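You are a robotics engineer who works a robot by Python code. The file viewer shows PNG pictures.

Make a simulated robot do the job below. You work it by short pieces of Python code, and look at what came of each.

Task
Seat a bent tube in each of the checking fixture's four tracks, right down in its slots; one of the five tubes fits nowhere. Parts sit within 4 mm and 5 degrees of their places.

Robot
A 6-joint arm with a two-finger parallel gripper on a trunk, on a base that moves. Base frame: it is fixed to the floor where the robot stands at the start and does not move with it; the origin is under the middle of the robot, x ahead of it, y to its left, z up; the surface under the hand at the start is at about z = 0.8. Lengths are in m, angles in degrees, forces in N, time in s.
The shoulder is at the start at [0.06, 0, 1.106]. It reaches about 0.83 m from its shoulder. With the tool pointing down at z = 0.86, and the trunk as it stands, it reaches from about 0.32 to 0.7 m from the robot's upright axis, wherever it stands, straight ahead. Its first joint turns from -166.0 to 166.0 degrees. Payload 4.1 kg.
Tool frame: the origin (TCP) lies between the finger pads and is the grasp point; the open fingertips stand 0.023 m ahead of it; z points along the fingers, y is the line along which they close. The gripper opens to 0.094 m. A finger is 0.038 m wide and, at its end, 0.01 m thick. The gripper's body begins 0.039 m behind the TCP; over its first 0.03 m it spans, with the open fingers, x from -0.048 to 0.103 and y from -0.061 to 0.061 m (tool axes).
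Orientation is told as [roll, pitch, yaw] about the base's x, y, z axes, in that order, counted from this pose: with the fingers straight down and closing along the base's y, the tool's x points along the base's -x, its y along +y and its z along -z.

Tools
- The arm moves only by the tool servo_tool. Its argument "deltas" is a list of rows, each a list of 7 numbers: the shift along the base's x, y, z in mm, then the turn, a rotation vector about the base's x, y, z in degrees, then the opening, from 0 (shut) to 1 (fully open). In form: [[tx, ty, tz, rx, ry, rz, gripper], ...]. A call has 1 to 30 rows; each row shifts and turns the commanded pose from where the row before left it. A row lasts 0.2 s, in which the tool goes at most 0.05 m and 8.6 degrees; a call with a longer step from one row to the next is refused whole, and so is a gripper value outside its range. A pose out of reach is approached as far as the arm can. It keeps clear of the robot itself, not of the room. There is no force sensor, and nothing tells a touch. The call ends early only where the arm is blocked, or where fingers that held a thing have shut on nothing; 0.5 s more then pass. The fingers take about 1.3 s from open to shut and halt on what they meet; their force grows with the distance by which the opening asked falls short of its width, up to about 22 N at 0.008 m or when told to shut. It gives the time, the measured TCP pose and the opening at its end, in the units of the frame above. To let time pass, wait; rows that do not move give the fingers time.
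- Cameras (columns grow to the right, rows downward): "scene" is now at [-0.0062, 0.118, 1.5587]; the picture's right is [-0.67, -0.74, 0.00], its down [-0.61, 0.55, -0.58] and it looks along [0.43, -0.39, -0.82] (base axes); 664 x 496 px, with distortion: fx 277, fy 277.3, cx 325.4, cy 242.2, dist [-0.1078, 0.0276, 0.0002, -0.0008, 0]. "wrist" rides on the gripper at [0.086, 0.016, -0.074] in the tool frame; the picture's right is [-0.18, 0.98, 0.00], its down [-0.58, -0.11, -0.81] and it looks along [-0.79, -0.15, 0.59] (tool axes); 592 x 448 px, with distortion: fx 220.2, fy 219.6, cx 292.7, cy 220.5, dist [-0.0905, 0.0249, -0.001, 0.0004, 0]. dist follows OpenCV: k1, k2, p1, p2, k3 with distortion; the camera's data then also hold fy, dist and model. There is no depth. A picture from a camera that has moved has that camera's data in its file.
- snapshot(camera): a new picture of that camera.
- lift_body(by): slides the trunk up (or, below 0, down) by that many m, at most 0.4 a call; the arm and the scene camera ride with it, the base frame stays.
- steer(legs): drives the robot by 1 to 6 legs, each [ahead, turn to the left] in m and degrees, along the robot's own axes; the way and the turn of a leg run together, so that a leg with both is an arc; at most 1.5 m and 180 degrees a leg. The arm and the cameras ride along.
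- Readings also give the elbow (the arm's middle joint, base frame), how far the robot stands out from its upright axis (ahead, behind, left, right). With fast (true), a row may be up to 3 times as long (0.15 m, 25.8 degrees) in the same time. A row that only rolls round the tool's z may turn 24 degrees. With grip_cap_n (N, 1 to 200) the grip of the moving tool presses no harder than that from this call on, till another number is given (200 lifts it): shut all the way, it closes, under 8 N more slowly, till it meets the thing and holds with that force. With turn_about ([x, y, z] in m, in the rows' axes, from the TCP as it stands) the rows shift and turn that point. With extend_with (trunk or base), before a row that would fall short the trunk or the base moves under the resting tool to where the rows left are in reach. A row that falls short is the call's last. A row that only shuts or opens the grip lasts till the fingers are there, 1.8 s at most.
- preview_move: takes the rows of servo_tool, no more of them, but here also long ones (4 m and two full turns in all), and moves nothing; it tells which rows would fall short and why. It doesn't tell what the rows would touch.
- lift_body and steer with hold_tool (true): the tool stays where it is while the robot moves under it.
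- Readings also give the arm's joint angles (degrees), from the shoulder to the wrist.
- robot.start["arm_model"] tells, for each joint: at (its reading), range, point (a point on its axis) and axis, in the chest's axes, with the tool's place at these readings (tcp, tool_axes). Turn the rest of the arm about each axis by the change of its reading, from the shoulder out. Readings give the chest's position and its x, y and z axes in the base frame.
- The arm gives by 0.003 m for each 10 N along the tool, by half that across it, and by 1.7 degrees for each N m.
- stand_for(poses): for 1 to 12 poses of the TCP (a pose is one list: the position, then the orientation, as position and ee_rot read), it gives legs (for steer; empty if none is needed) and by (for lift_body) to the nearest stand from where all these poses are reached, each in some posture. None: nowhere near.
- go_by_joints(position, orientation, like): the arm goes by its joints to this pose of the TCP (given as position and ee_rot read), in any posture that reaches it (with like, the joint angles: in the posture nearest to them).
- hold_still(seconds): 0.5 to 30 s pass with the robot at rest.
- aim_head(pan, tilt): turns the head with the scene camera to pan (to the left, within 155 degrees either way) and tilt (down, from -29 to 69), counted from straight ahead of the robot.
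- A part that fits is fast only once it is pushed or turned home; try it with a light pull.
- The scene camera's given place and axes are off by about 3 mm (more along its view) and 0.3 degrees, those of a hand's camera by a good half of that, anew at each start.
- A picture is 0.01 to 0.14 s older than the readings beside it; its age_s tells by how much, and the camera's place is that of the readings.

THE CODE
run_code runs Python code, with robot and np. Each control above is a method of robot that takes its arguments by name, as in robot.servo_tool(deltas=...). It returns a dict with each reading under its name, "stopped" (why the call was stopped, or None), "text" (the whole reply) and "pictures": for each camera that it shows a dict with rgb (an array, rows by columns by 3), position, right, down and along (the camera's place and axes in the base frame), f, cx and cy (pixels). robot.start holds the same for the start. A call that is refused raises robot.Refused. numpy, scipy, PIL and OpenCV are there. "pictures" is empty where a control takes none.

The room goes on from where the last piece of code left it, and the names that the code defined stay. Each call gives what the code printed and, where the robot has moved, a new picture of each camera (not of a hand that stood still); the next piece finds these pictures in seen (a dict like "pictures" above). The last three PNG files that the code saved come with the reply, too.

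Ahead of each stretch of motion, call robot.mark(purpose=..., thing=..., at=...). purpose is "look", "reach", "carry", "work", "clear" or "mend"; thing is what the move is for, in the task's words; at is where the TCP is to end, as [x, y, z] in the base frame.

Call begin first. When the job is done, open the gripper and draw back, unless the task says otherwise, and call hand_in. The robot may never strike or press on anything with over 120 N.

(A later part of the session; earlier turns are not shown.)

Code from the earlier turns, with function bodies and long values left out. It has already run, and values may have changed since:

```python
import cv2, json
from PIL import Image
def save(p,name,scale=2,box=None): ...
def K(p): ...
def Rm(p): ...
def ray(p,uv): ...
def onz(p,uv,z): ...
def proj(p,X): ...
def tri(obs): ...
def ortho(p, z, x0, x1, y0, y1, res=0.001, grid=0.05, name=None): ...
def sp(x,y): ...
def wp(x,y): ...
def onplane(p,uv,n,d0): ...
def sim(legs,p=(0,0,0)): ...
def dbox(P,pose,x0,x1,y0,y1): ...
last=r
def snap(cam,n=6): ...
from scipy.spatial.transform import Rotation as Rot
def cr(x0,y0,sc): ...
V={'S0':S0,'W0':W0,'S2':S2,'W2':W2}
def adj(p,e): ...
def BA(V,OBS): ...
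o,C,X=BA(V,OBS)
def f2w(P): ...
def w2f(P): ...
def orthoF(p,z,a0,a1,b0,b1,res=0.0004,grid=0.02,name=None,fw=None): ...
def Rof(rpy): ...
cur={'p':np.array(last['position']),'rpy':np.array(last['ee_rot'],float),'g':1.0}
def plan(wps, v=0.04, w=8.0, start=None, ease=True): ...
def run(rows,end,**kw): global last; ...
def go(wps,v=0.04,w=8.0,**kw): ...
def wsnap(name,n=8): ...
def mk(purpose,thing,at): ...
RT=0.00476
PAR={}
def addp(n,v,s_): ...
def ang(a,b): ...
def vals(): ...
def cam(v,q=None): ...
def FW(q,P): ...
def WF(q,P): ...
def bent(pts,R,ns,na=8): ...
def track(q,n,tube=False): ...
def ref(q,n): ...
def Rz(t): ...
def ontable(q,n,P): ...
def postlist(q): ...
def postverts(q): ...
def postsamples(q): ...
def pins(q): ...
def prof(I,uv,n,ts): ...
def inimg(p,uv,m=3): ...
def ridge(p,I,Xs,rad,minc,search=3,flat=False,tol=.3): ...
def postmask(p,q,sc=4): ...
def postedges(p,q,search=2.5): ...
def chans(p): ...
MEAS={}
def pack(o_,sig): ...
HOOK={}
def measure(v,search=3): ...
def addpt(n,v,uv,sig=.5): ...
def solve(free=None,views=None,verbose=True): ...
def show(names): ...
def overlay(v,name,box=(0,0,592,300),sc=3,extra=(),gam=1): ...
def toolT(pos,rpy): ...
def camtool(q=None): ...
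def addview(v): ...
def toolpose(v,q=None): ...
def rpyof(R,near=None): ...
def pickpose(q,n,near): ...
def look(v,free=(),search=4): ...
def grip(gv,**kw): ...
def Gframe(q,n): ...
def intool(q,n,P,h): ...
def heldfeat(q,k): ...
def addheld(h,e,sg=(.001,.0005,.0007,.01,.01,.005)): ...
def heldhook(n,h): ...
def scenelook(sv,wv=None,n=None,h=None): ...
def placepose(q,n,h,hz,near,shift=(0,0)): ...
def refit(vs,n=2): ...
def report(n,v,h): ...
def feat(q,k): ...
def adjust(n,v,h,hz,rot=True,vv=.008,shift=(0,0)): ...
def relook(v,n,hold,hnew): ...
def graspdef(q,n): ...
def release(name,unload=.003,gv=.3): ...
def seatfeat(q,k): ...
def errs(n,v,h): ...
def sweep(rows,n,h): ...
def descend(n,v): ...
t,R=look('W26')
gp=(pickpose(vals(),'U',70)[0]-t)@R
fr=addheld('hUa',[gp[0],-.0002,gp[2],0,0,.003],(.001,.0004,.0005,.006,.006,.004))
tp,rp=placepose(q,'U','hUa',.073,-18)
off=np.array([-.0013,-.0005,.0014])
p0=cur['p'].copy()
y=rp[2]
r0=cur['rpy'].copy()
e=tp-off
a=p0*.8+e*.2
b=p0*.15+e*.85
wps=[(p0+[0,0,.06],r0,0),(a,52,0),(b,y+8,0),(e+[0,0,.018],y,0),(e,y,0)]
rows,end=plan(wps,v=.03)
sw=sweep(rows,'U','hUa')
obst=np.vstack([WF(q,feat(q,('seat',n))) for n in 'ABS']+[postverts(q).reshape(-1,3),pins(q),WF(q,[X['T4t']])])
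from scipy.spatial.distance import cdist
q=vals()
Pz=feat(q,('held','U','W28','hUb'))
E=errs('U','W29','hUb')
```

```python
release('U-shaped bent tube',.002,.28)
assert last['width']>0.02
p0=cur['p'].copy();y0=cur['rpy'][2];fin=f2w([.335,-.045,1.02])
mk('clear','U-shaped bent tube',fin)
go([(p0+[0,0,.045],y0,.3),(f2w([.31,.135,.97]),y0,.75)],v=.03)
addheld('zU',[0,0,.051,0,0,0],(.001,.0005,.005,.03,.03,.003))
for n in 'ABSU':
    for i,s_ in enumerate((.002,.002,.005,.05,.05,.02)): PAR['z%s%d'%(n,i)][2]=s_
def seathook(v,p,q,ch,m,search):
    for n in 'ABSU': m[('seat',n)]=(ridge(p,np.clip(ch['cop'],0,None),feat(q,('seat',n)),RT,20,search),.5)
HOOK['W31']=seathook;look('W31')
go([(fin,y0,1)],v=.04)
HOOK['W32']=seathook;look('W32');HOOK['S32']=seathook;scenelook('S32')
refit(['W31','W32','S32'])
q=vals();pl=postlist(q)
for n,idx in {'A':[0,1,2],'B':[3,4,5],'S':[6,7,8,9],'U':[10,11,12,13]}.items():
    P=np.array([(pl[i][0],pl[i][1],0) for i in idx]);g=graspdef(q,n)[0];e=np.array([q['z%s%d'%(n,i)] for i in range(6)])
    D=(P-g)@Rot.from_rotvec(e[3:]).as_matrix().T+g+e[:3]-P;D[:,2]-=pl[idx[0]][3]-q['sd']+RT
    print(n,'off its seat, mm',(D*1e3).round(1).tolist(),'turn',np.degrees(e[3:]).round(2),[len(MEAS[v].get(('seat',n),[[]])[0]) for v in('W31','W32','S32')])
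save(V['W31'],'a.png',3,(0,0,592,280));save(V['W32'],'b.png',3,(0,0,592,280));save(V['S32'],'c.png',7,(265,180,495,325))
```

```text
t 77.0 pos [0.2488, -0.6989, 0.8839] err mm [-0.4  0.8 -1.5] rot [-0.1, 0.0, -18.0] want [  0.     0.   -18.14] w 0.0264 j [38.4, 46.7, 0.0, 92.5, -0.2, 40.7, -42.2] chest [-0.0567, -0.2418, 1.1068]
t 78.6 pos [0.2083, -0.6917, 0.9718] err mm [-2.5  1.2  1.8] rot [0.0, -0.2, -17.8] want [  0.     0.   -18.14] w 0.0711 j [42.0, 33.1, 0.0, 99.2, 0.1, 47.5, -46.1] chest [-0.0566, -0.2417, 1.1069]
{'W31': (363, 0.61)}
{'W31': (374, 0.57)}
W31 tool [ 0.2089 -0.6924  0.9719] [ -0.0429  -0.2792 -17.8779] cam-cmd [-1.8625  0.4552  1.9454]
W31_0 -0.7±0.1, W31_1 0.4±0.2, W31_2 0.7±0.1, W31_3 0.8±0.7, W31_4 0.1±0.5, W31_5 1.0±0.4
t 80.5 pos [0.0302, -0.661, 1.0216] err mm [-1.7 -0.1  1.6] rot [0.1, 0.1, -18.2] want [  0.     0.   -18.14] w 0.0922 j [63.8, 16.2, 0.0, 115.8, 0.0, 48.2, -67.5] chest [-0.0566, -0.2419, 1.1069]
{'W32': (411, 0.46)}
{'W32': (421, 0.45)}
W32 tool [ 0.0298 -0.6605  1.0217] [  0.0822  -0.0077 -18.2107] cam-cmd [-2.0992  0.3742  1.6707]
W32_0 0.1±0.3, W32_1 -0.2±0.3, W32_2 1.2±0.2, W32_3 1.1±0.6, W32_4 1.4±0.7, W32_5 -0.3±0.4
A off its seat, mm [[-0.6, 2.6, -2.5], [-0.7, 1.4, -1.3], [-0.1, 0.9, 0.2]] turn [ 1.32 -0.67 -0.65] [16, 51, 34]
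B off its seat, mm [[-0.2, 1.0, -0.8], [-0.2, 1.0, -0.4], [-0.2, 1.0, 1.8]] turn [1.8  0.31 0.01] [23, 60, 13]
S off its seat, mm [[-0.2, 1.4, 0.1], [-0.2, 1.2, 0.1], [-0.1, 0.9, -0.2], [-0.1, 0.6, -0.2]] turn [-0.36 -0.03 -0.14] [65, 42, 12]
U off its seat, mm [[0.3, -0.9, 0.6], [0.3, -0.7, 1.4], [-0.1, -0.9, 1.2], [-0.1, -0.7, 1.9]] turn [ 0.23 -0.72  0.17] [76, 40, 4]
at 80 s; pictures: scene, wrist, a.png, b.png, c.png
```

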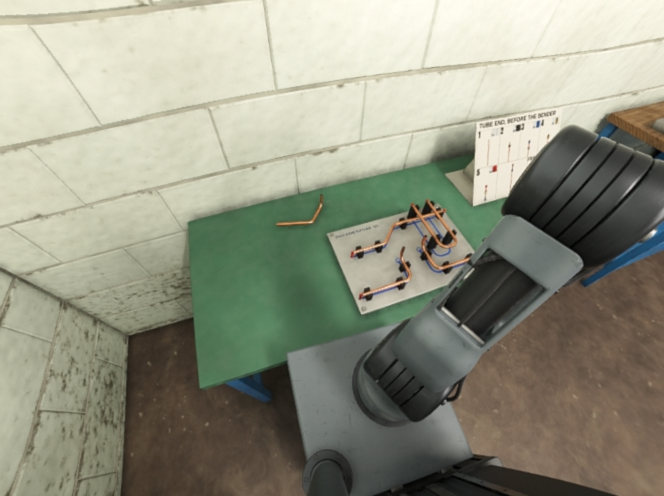

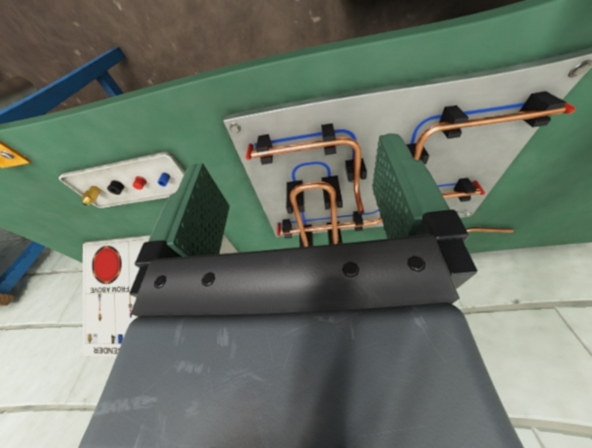

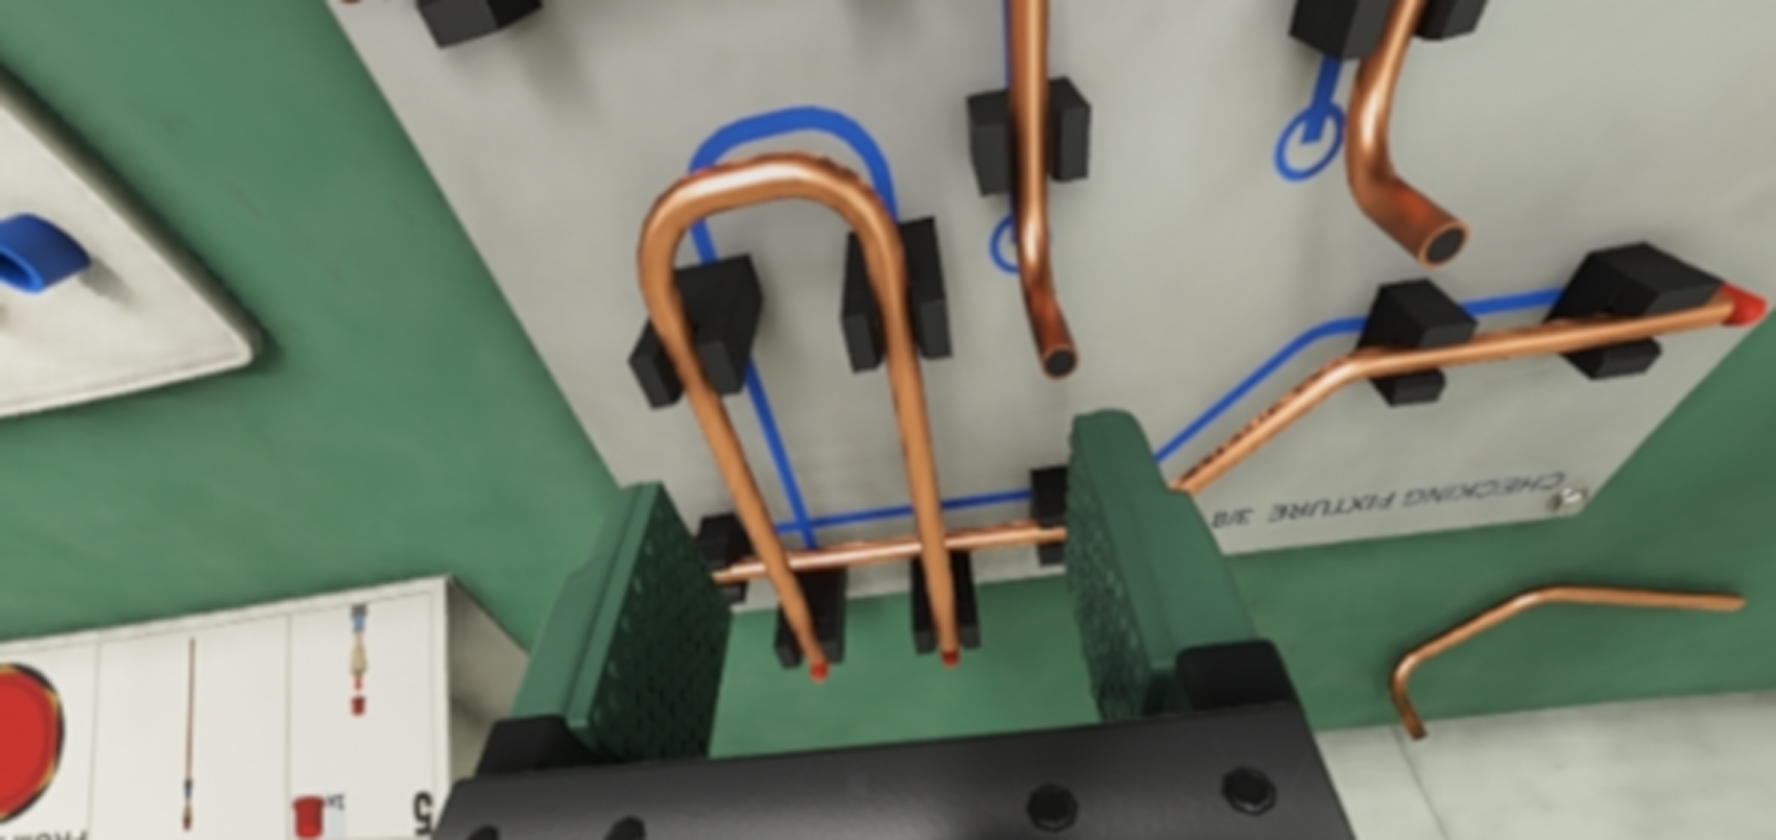

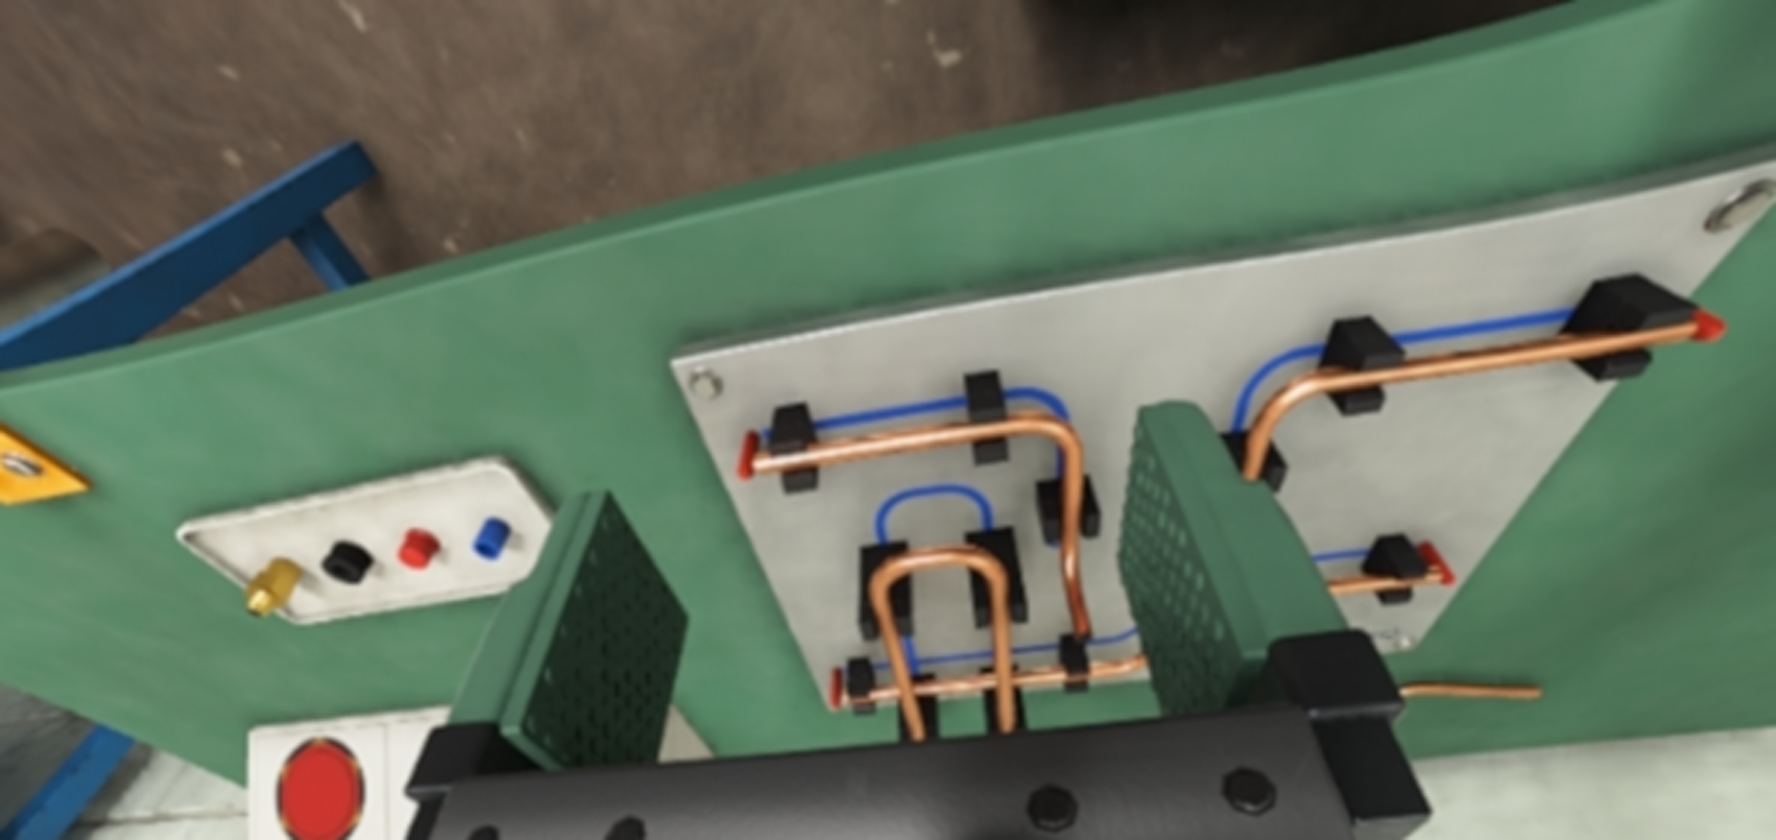

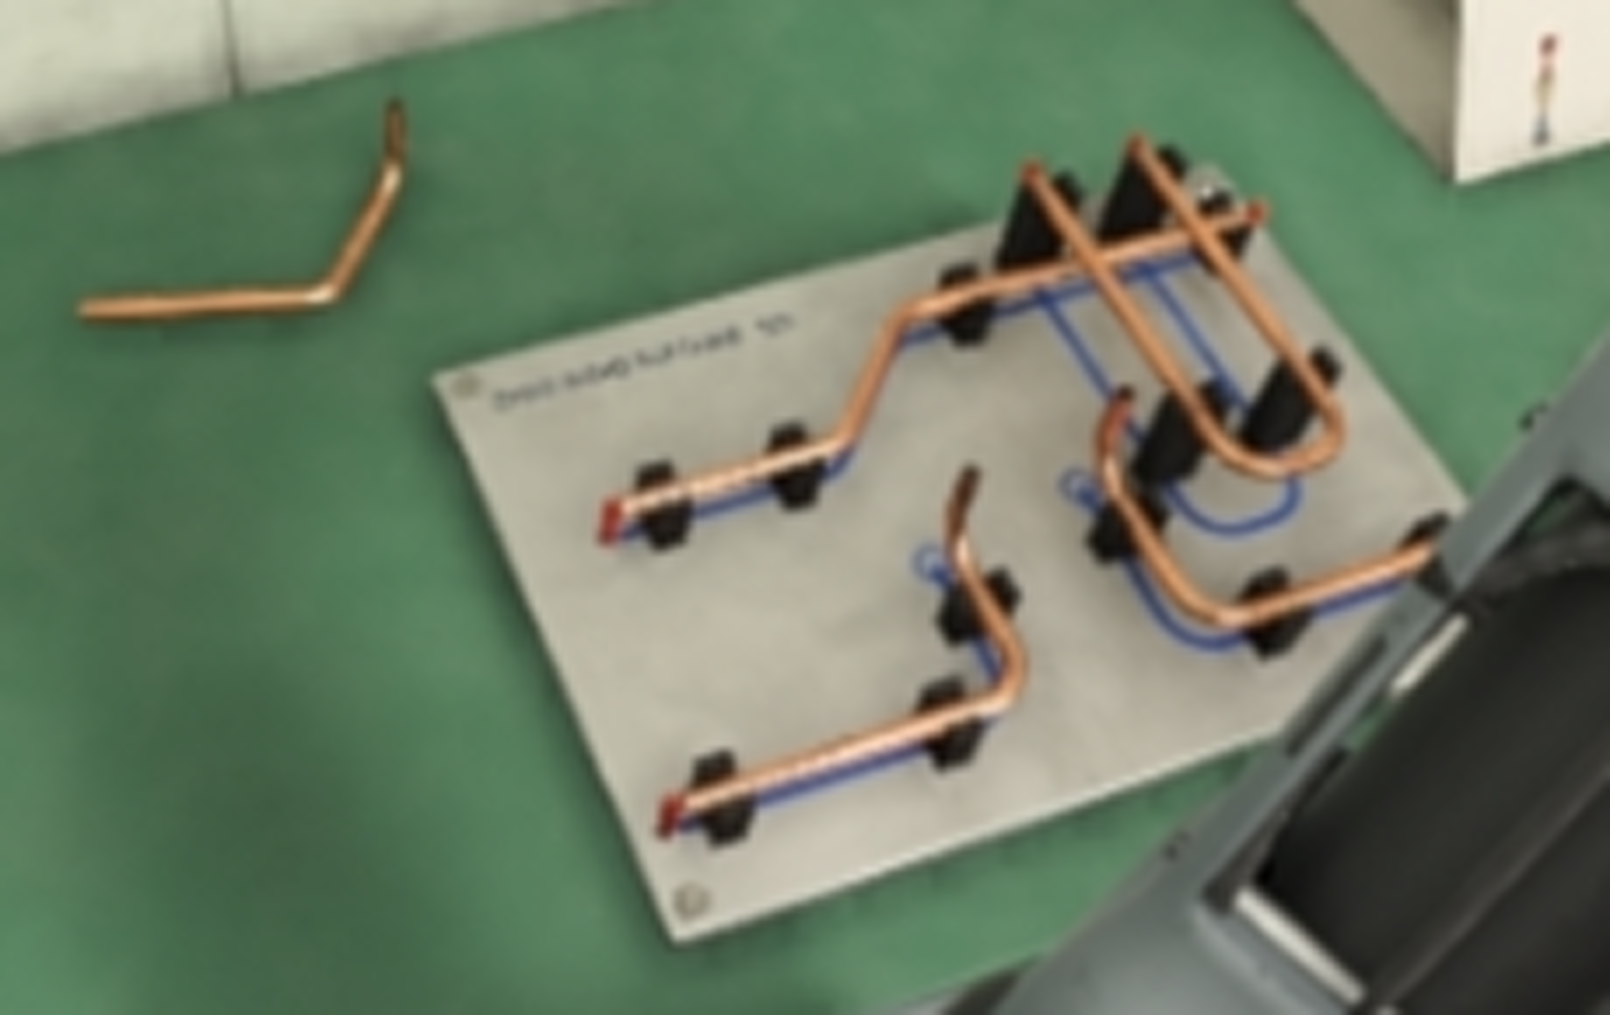

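```python
q=vals()
def outline(v,name,box,sc):
    p=cam(v,q);im=cv2.resize(p['rgb'][box[1]:box[3],box[0]:box[2]],None,fx=sc,fy=sc,interpolation=cv2.INTER_CUBIC);im=(255*(im/255.)**.75).astype(np.uint8)
    for n in 'ABSU':
        Xs=FW(q,track(q,n,True)+[0,0,(q['phU'] if n=='U' else q['ph'])-q['sd']+RT])
        T=np.gradient(Xs,axis=0);sd=np.cross(T,Xs-p['position']);sd/=np.linalg.norm(sd,axis=1)[:,None]
        for sg in(-1,1):
            uv=proj(p,Xs+sg*RT*sd);uv=uv[abs(uv).max(1)<900]
            cv2.polylines(im,[(((uv-box[:2]+.5)*sc-.5)*16).round().astype(np.int32)],False,(0,255,255),1,cv2.LINE_AA,4)
    Image.fromarray(im).save(name)
outline('W31','a.png',(190,0,592,240),4);outline('W32','b.png',(230,80,592,255),5);outline('S32','c.png',(345,190,480,310),9)
```

```text
at 80 s; pictures: a.png, b.png, c.png
```

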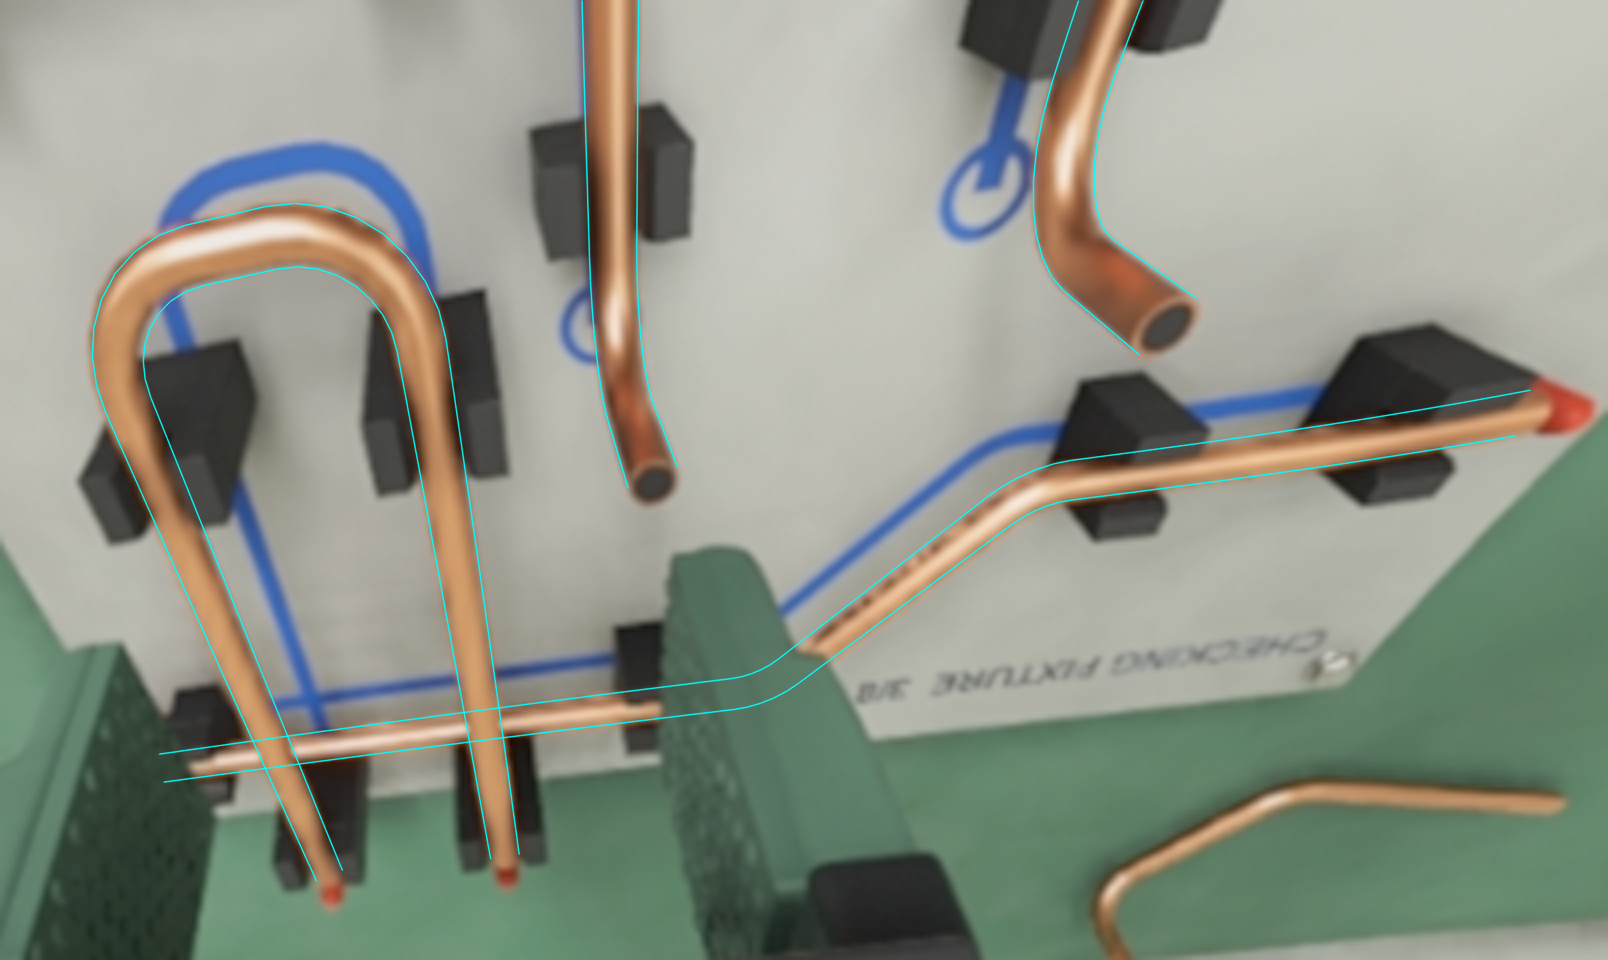

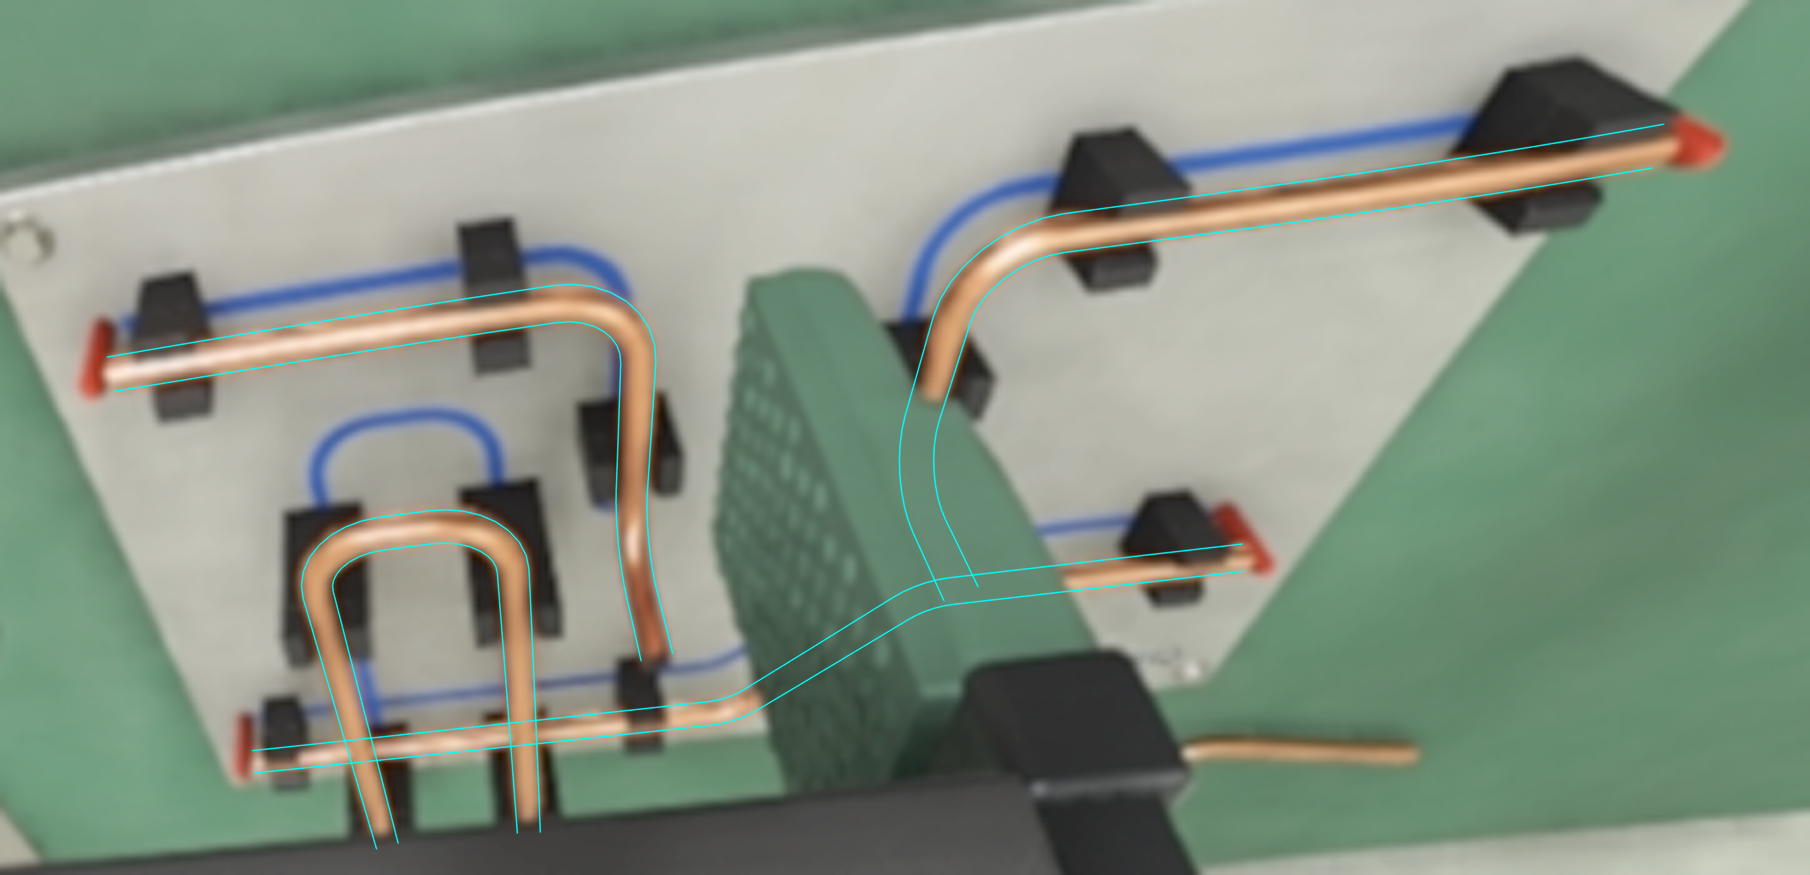

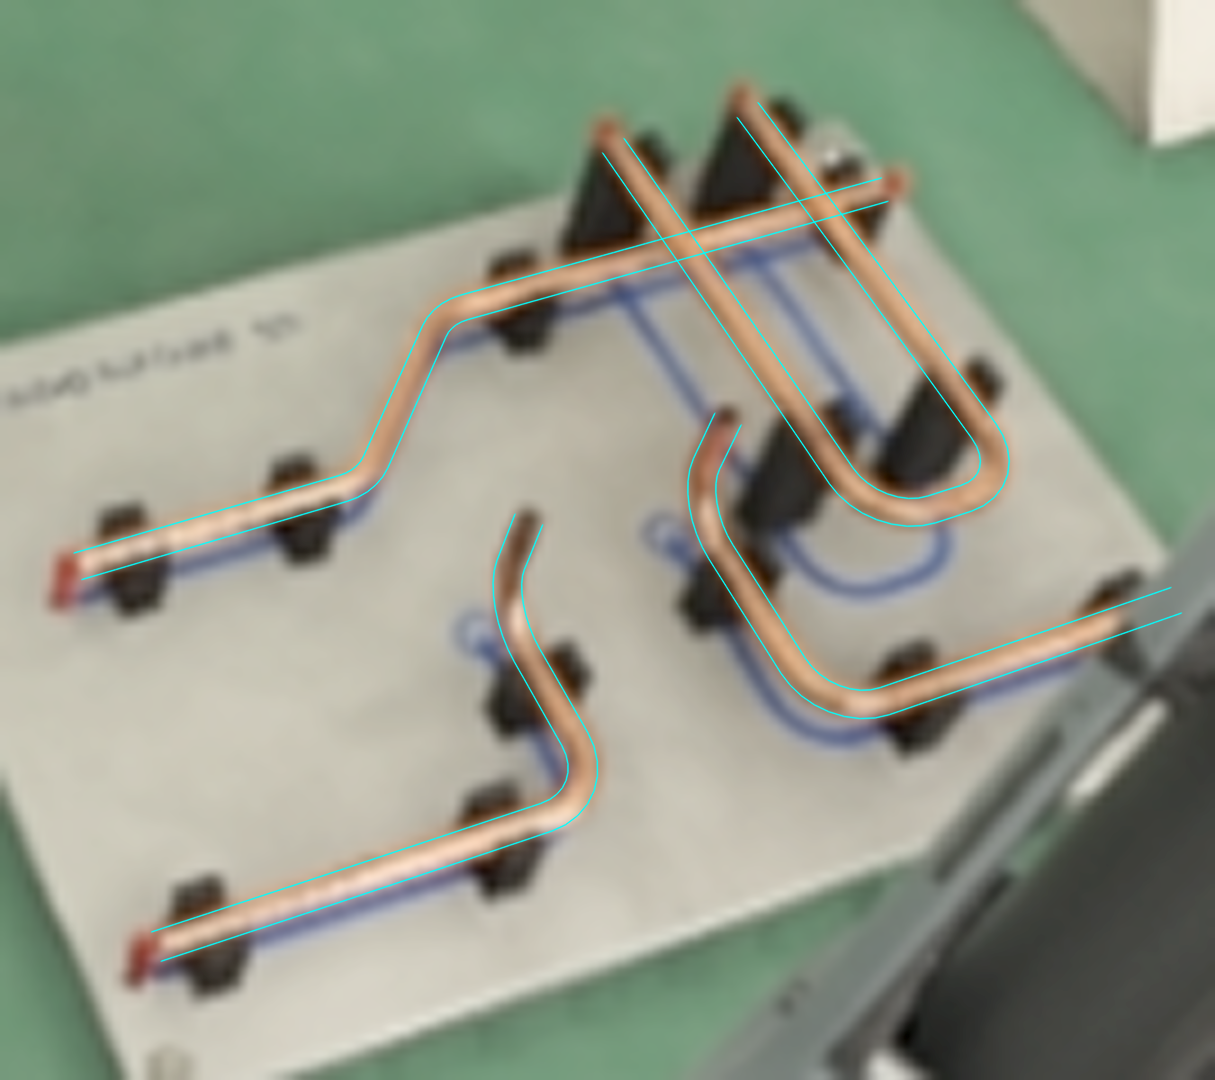

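Request:
hand_in()

```text
Handed in.
```

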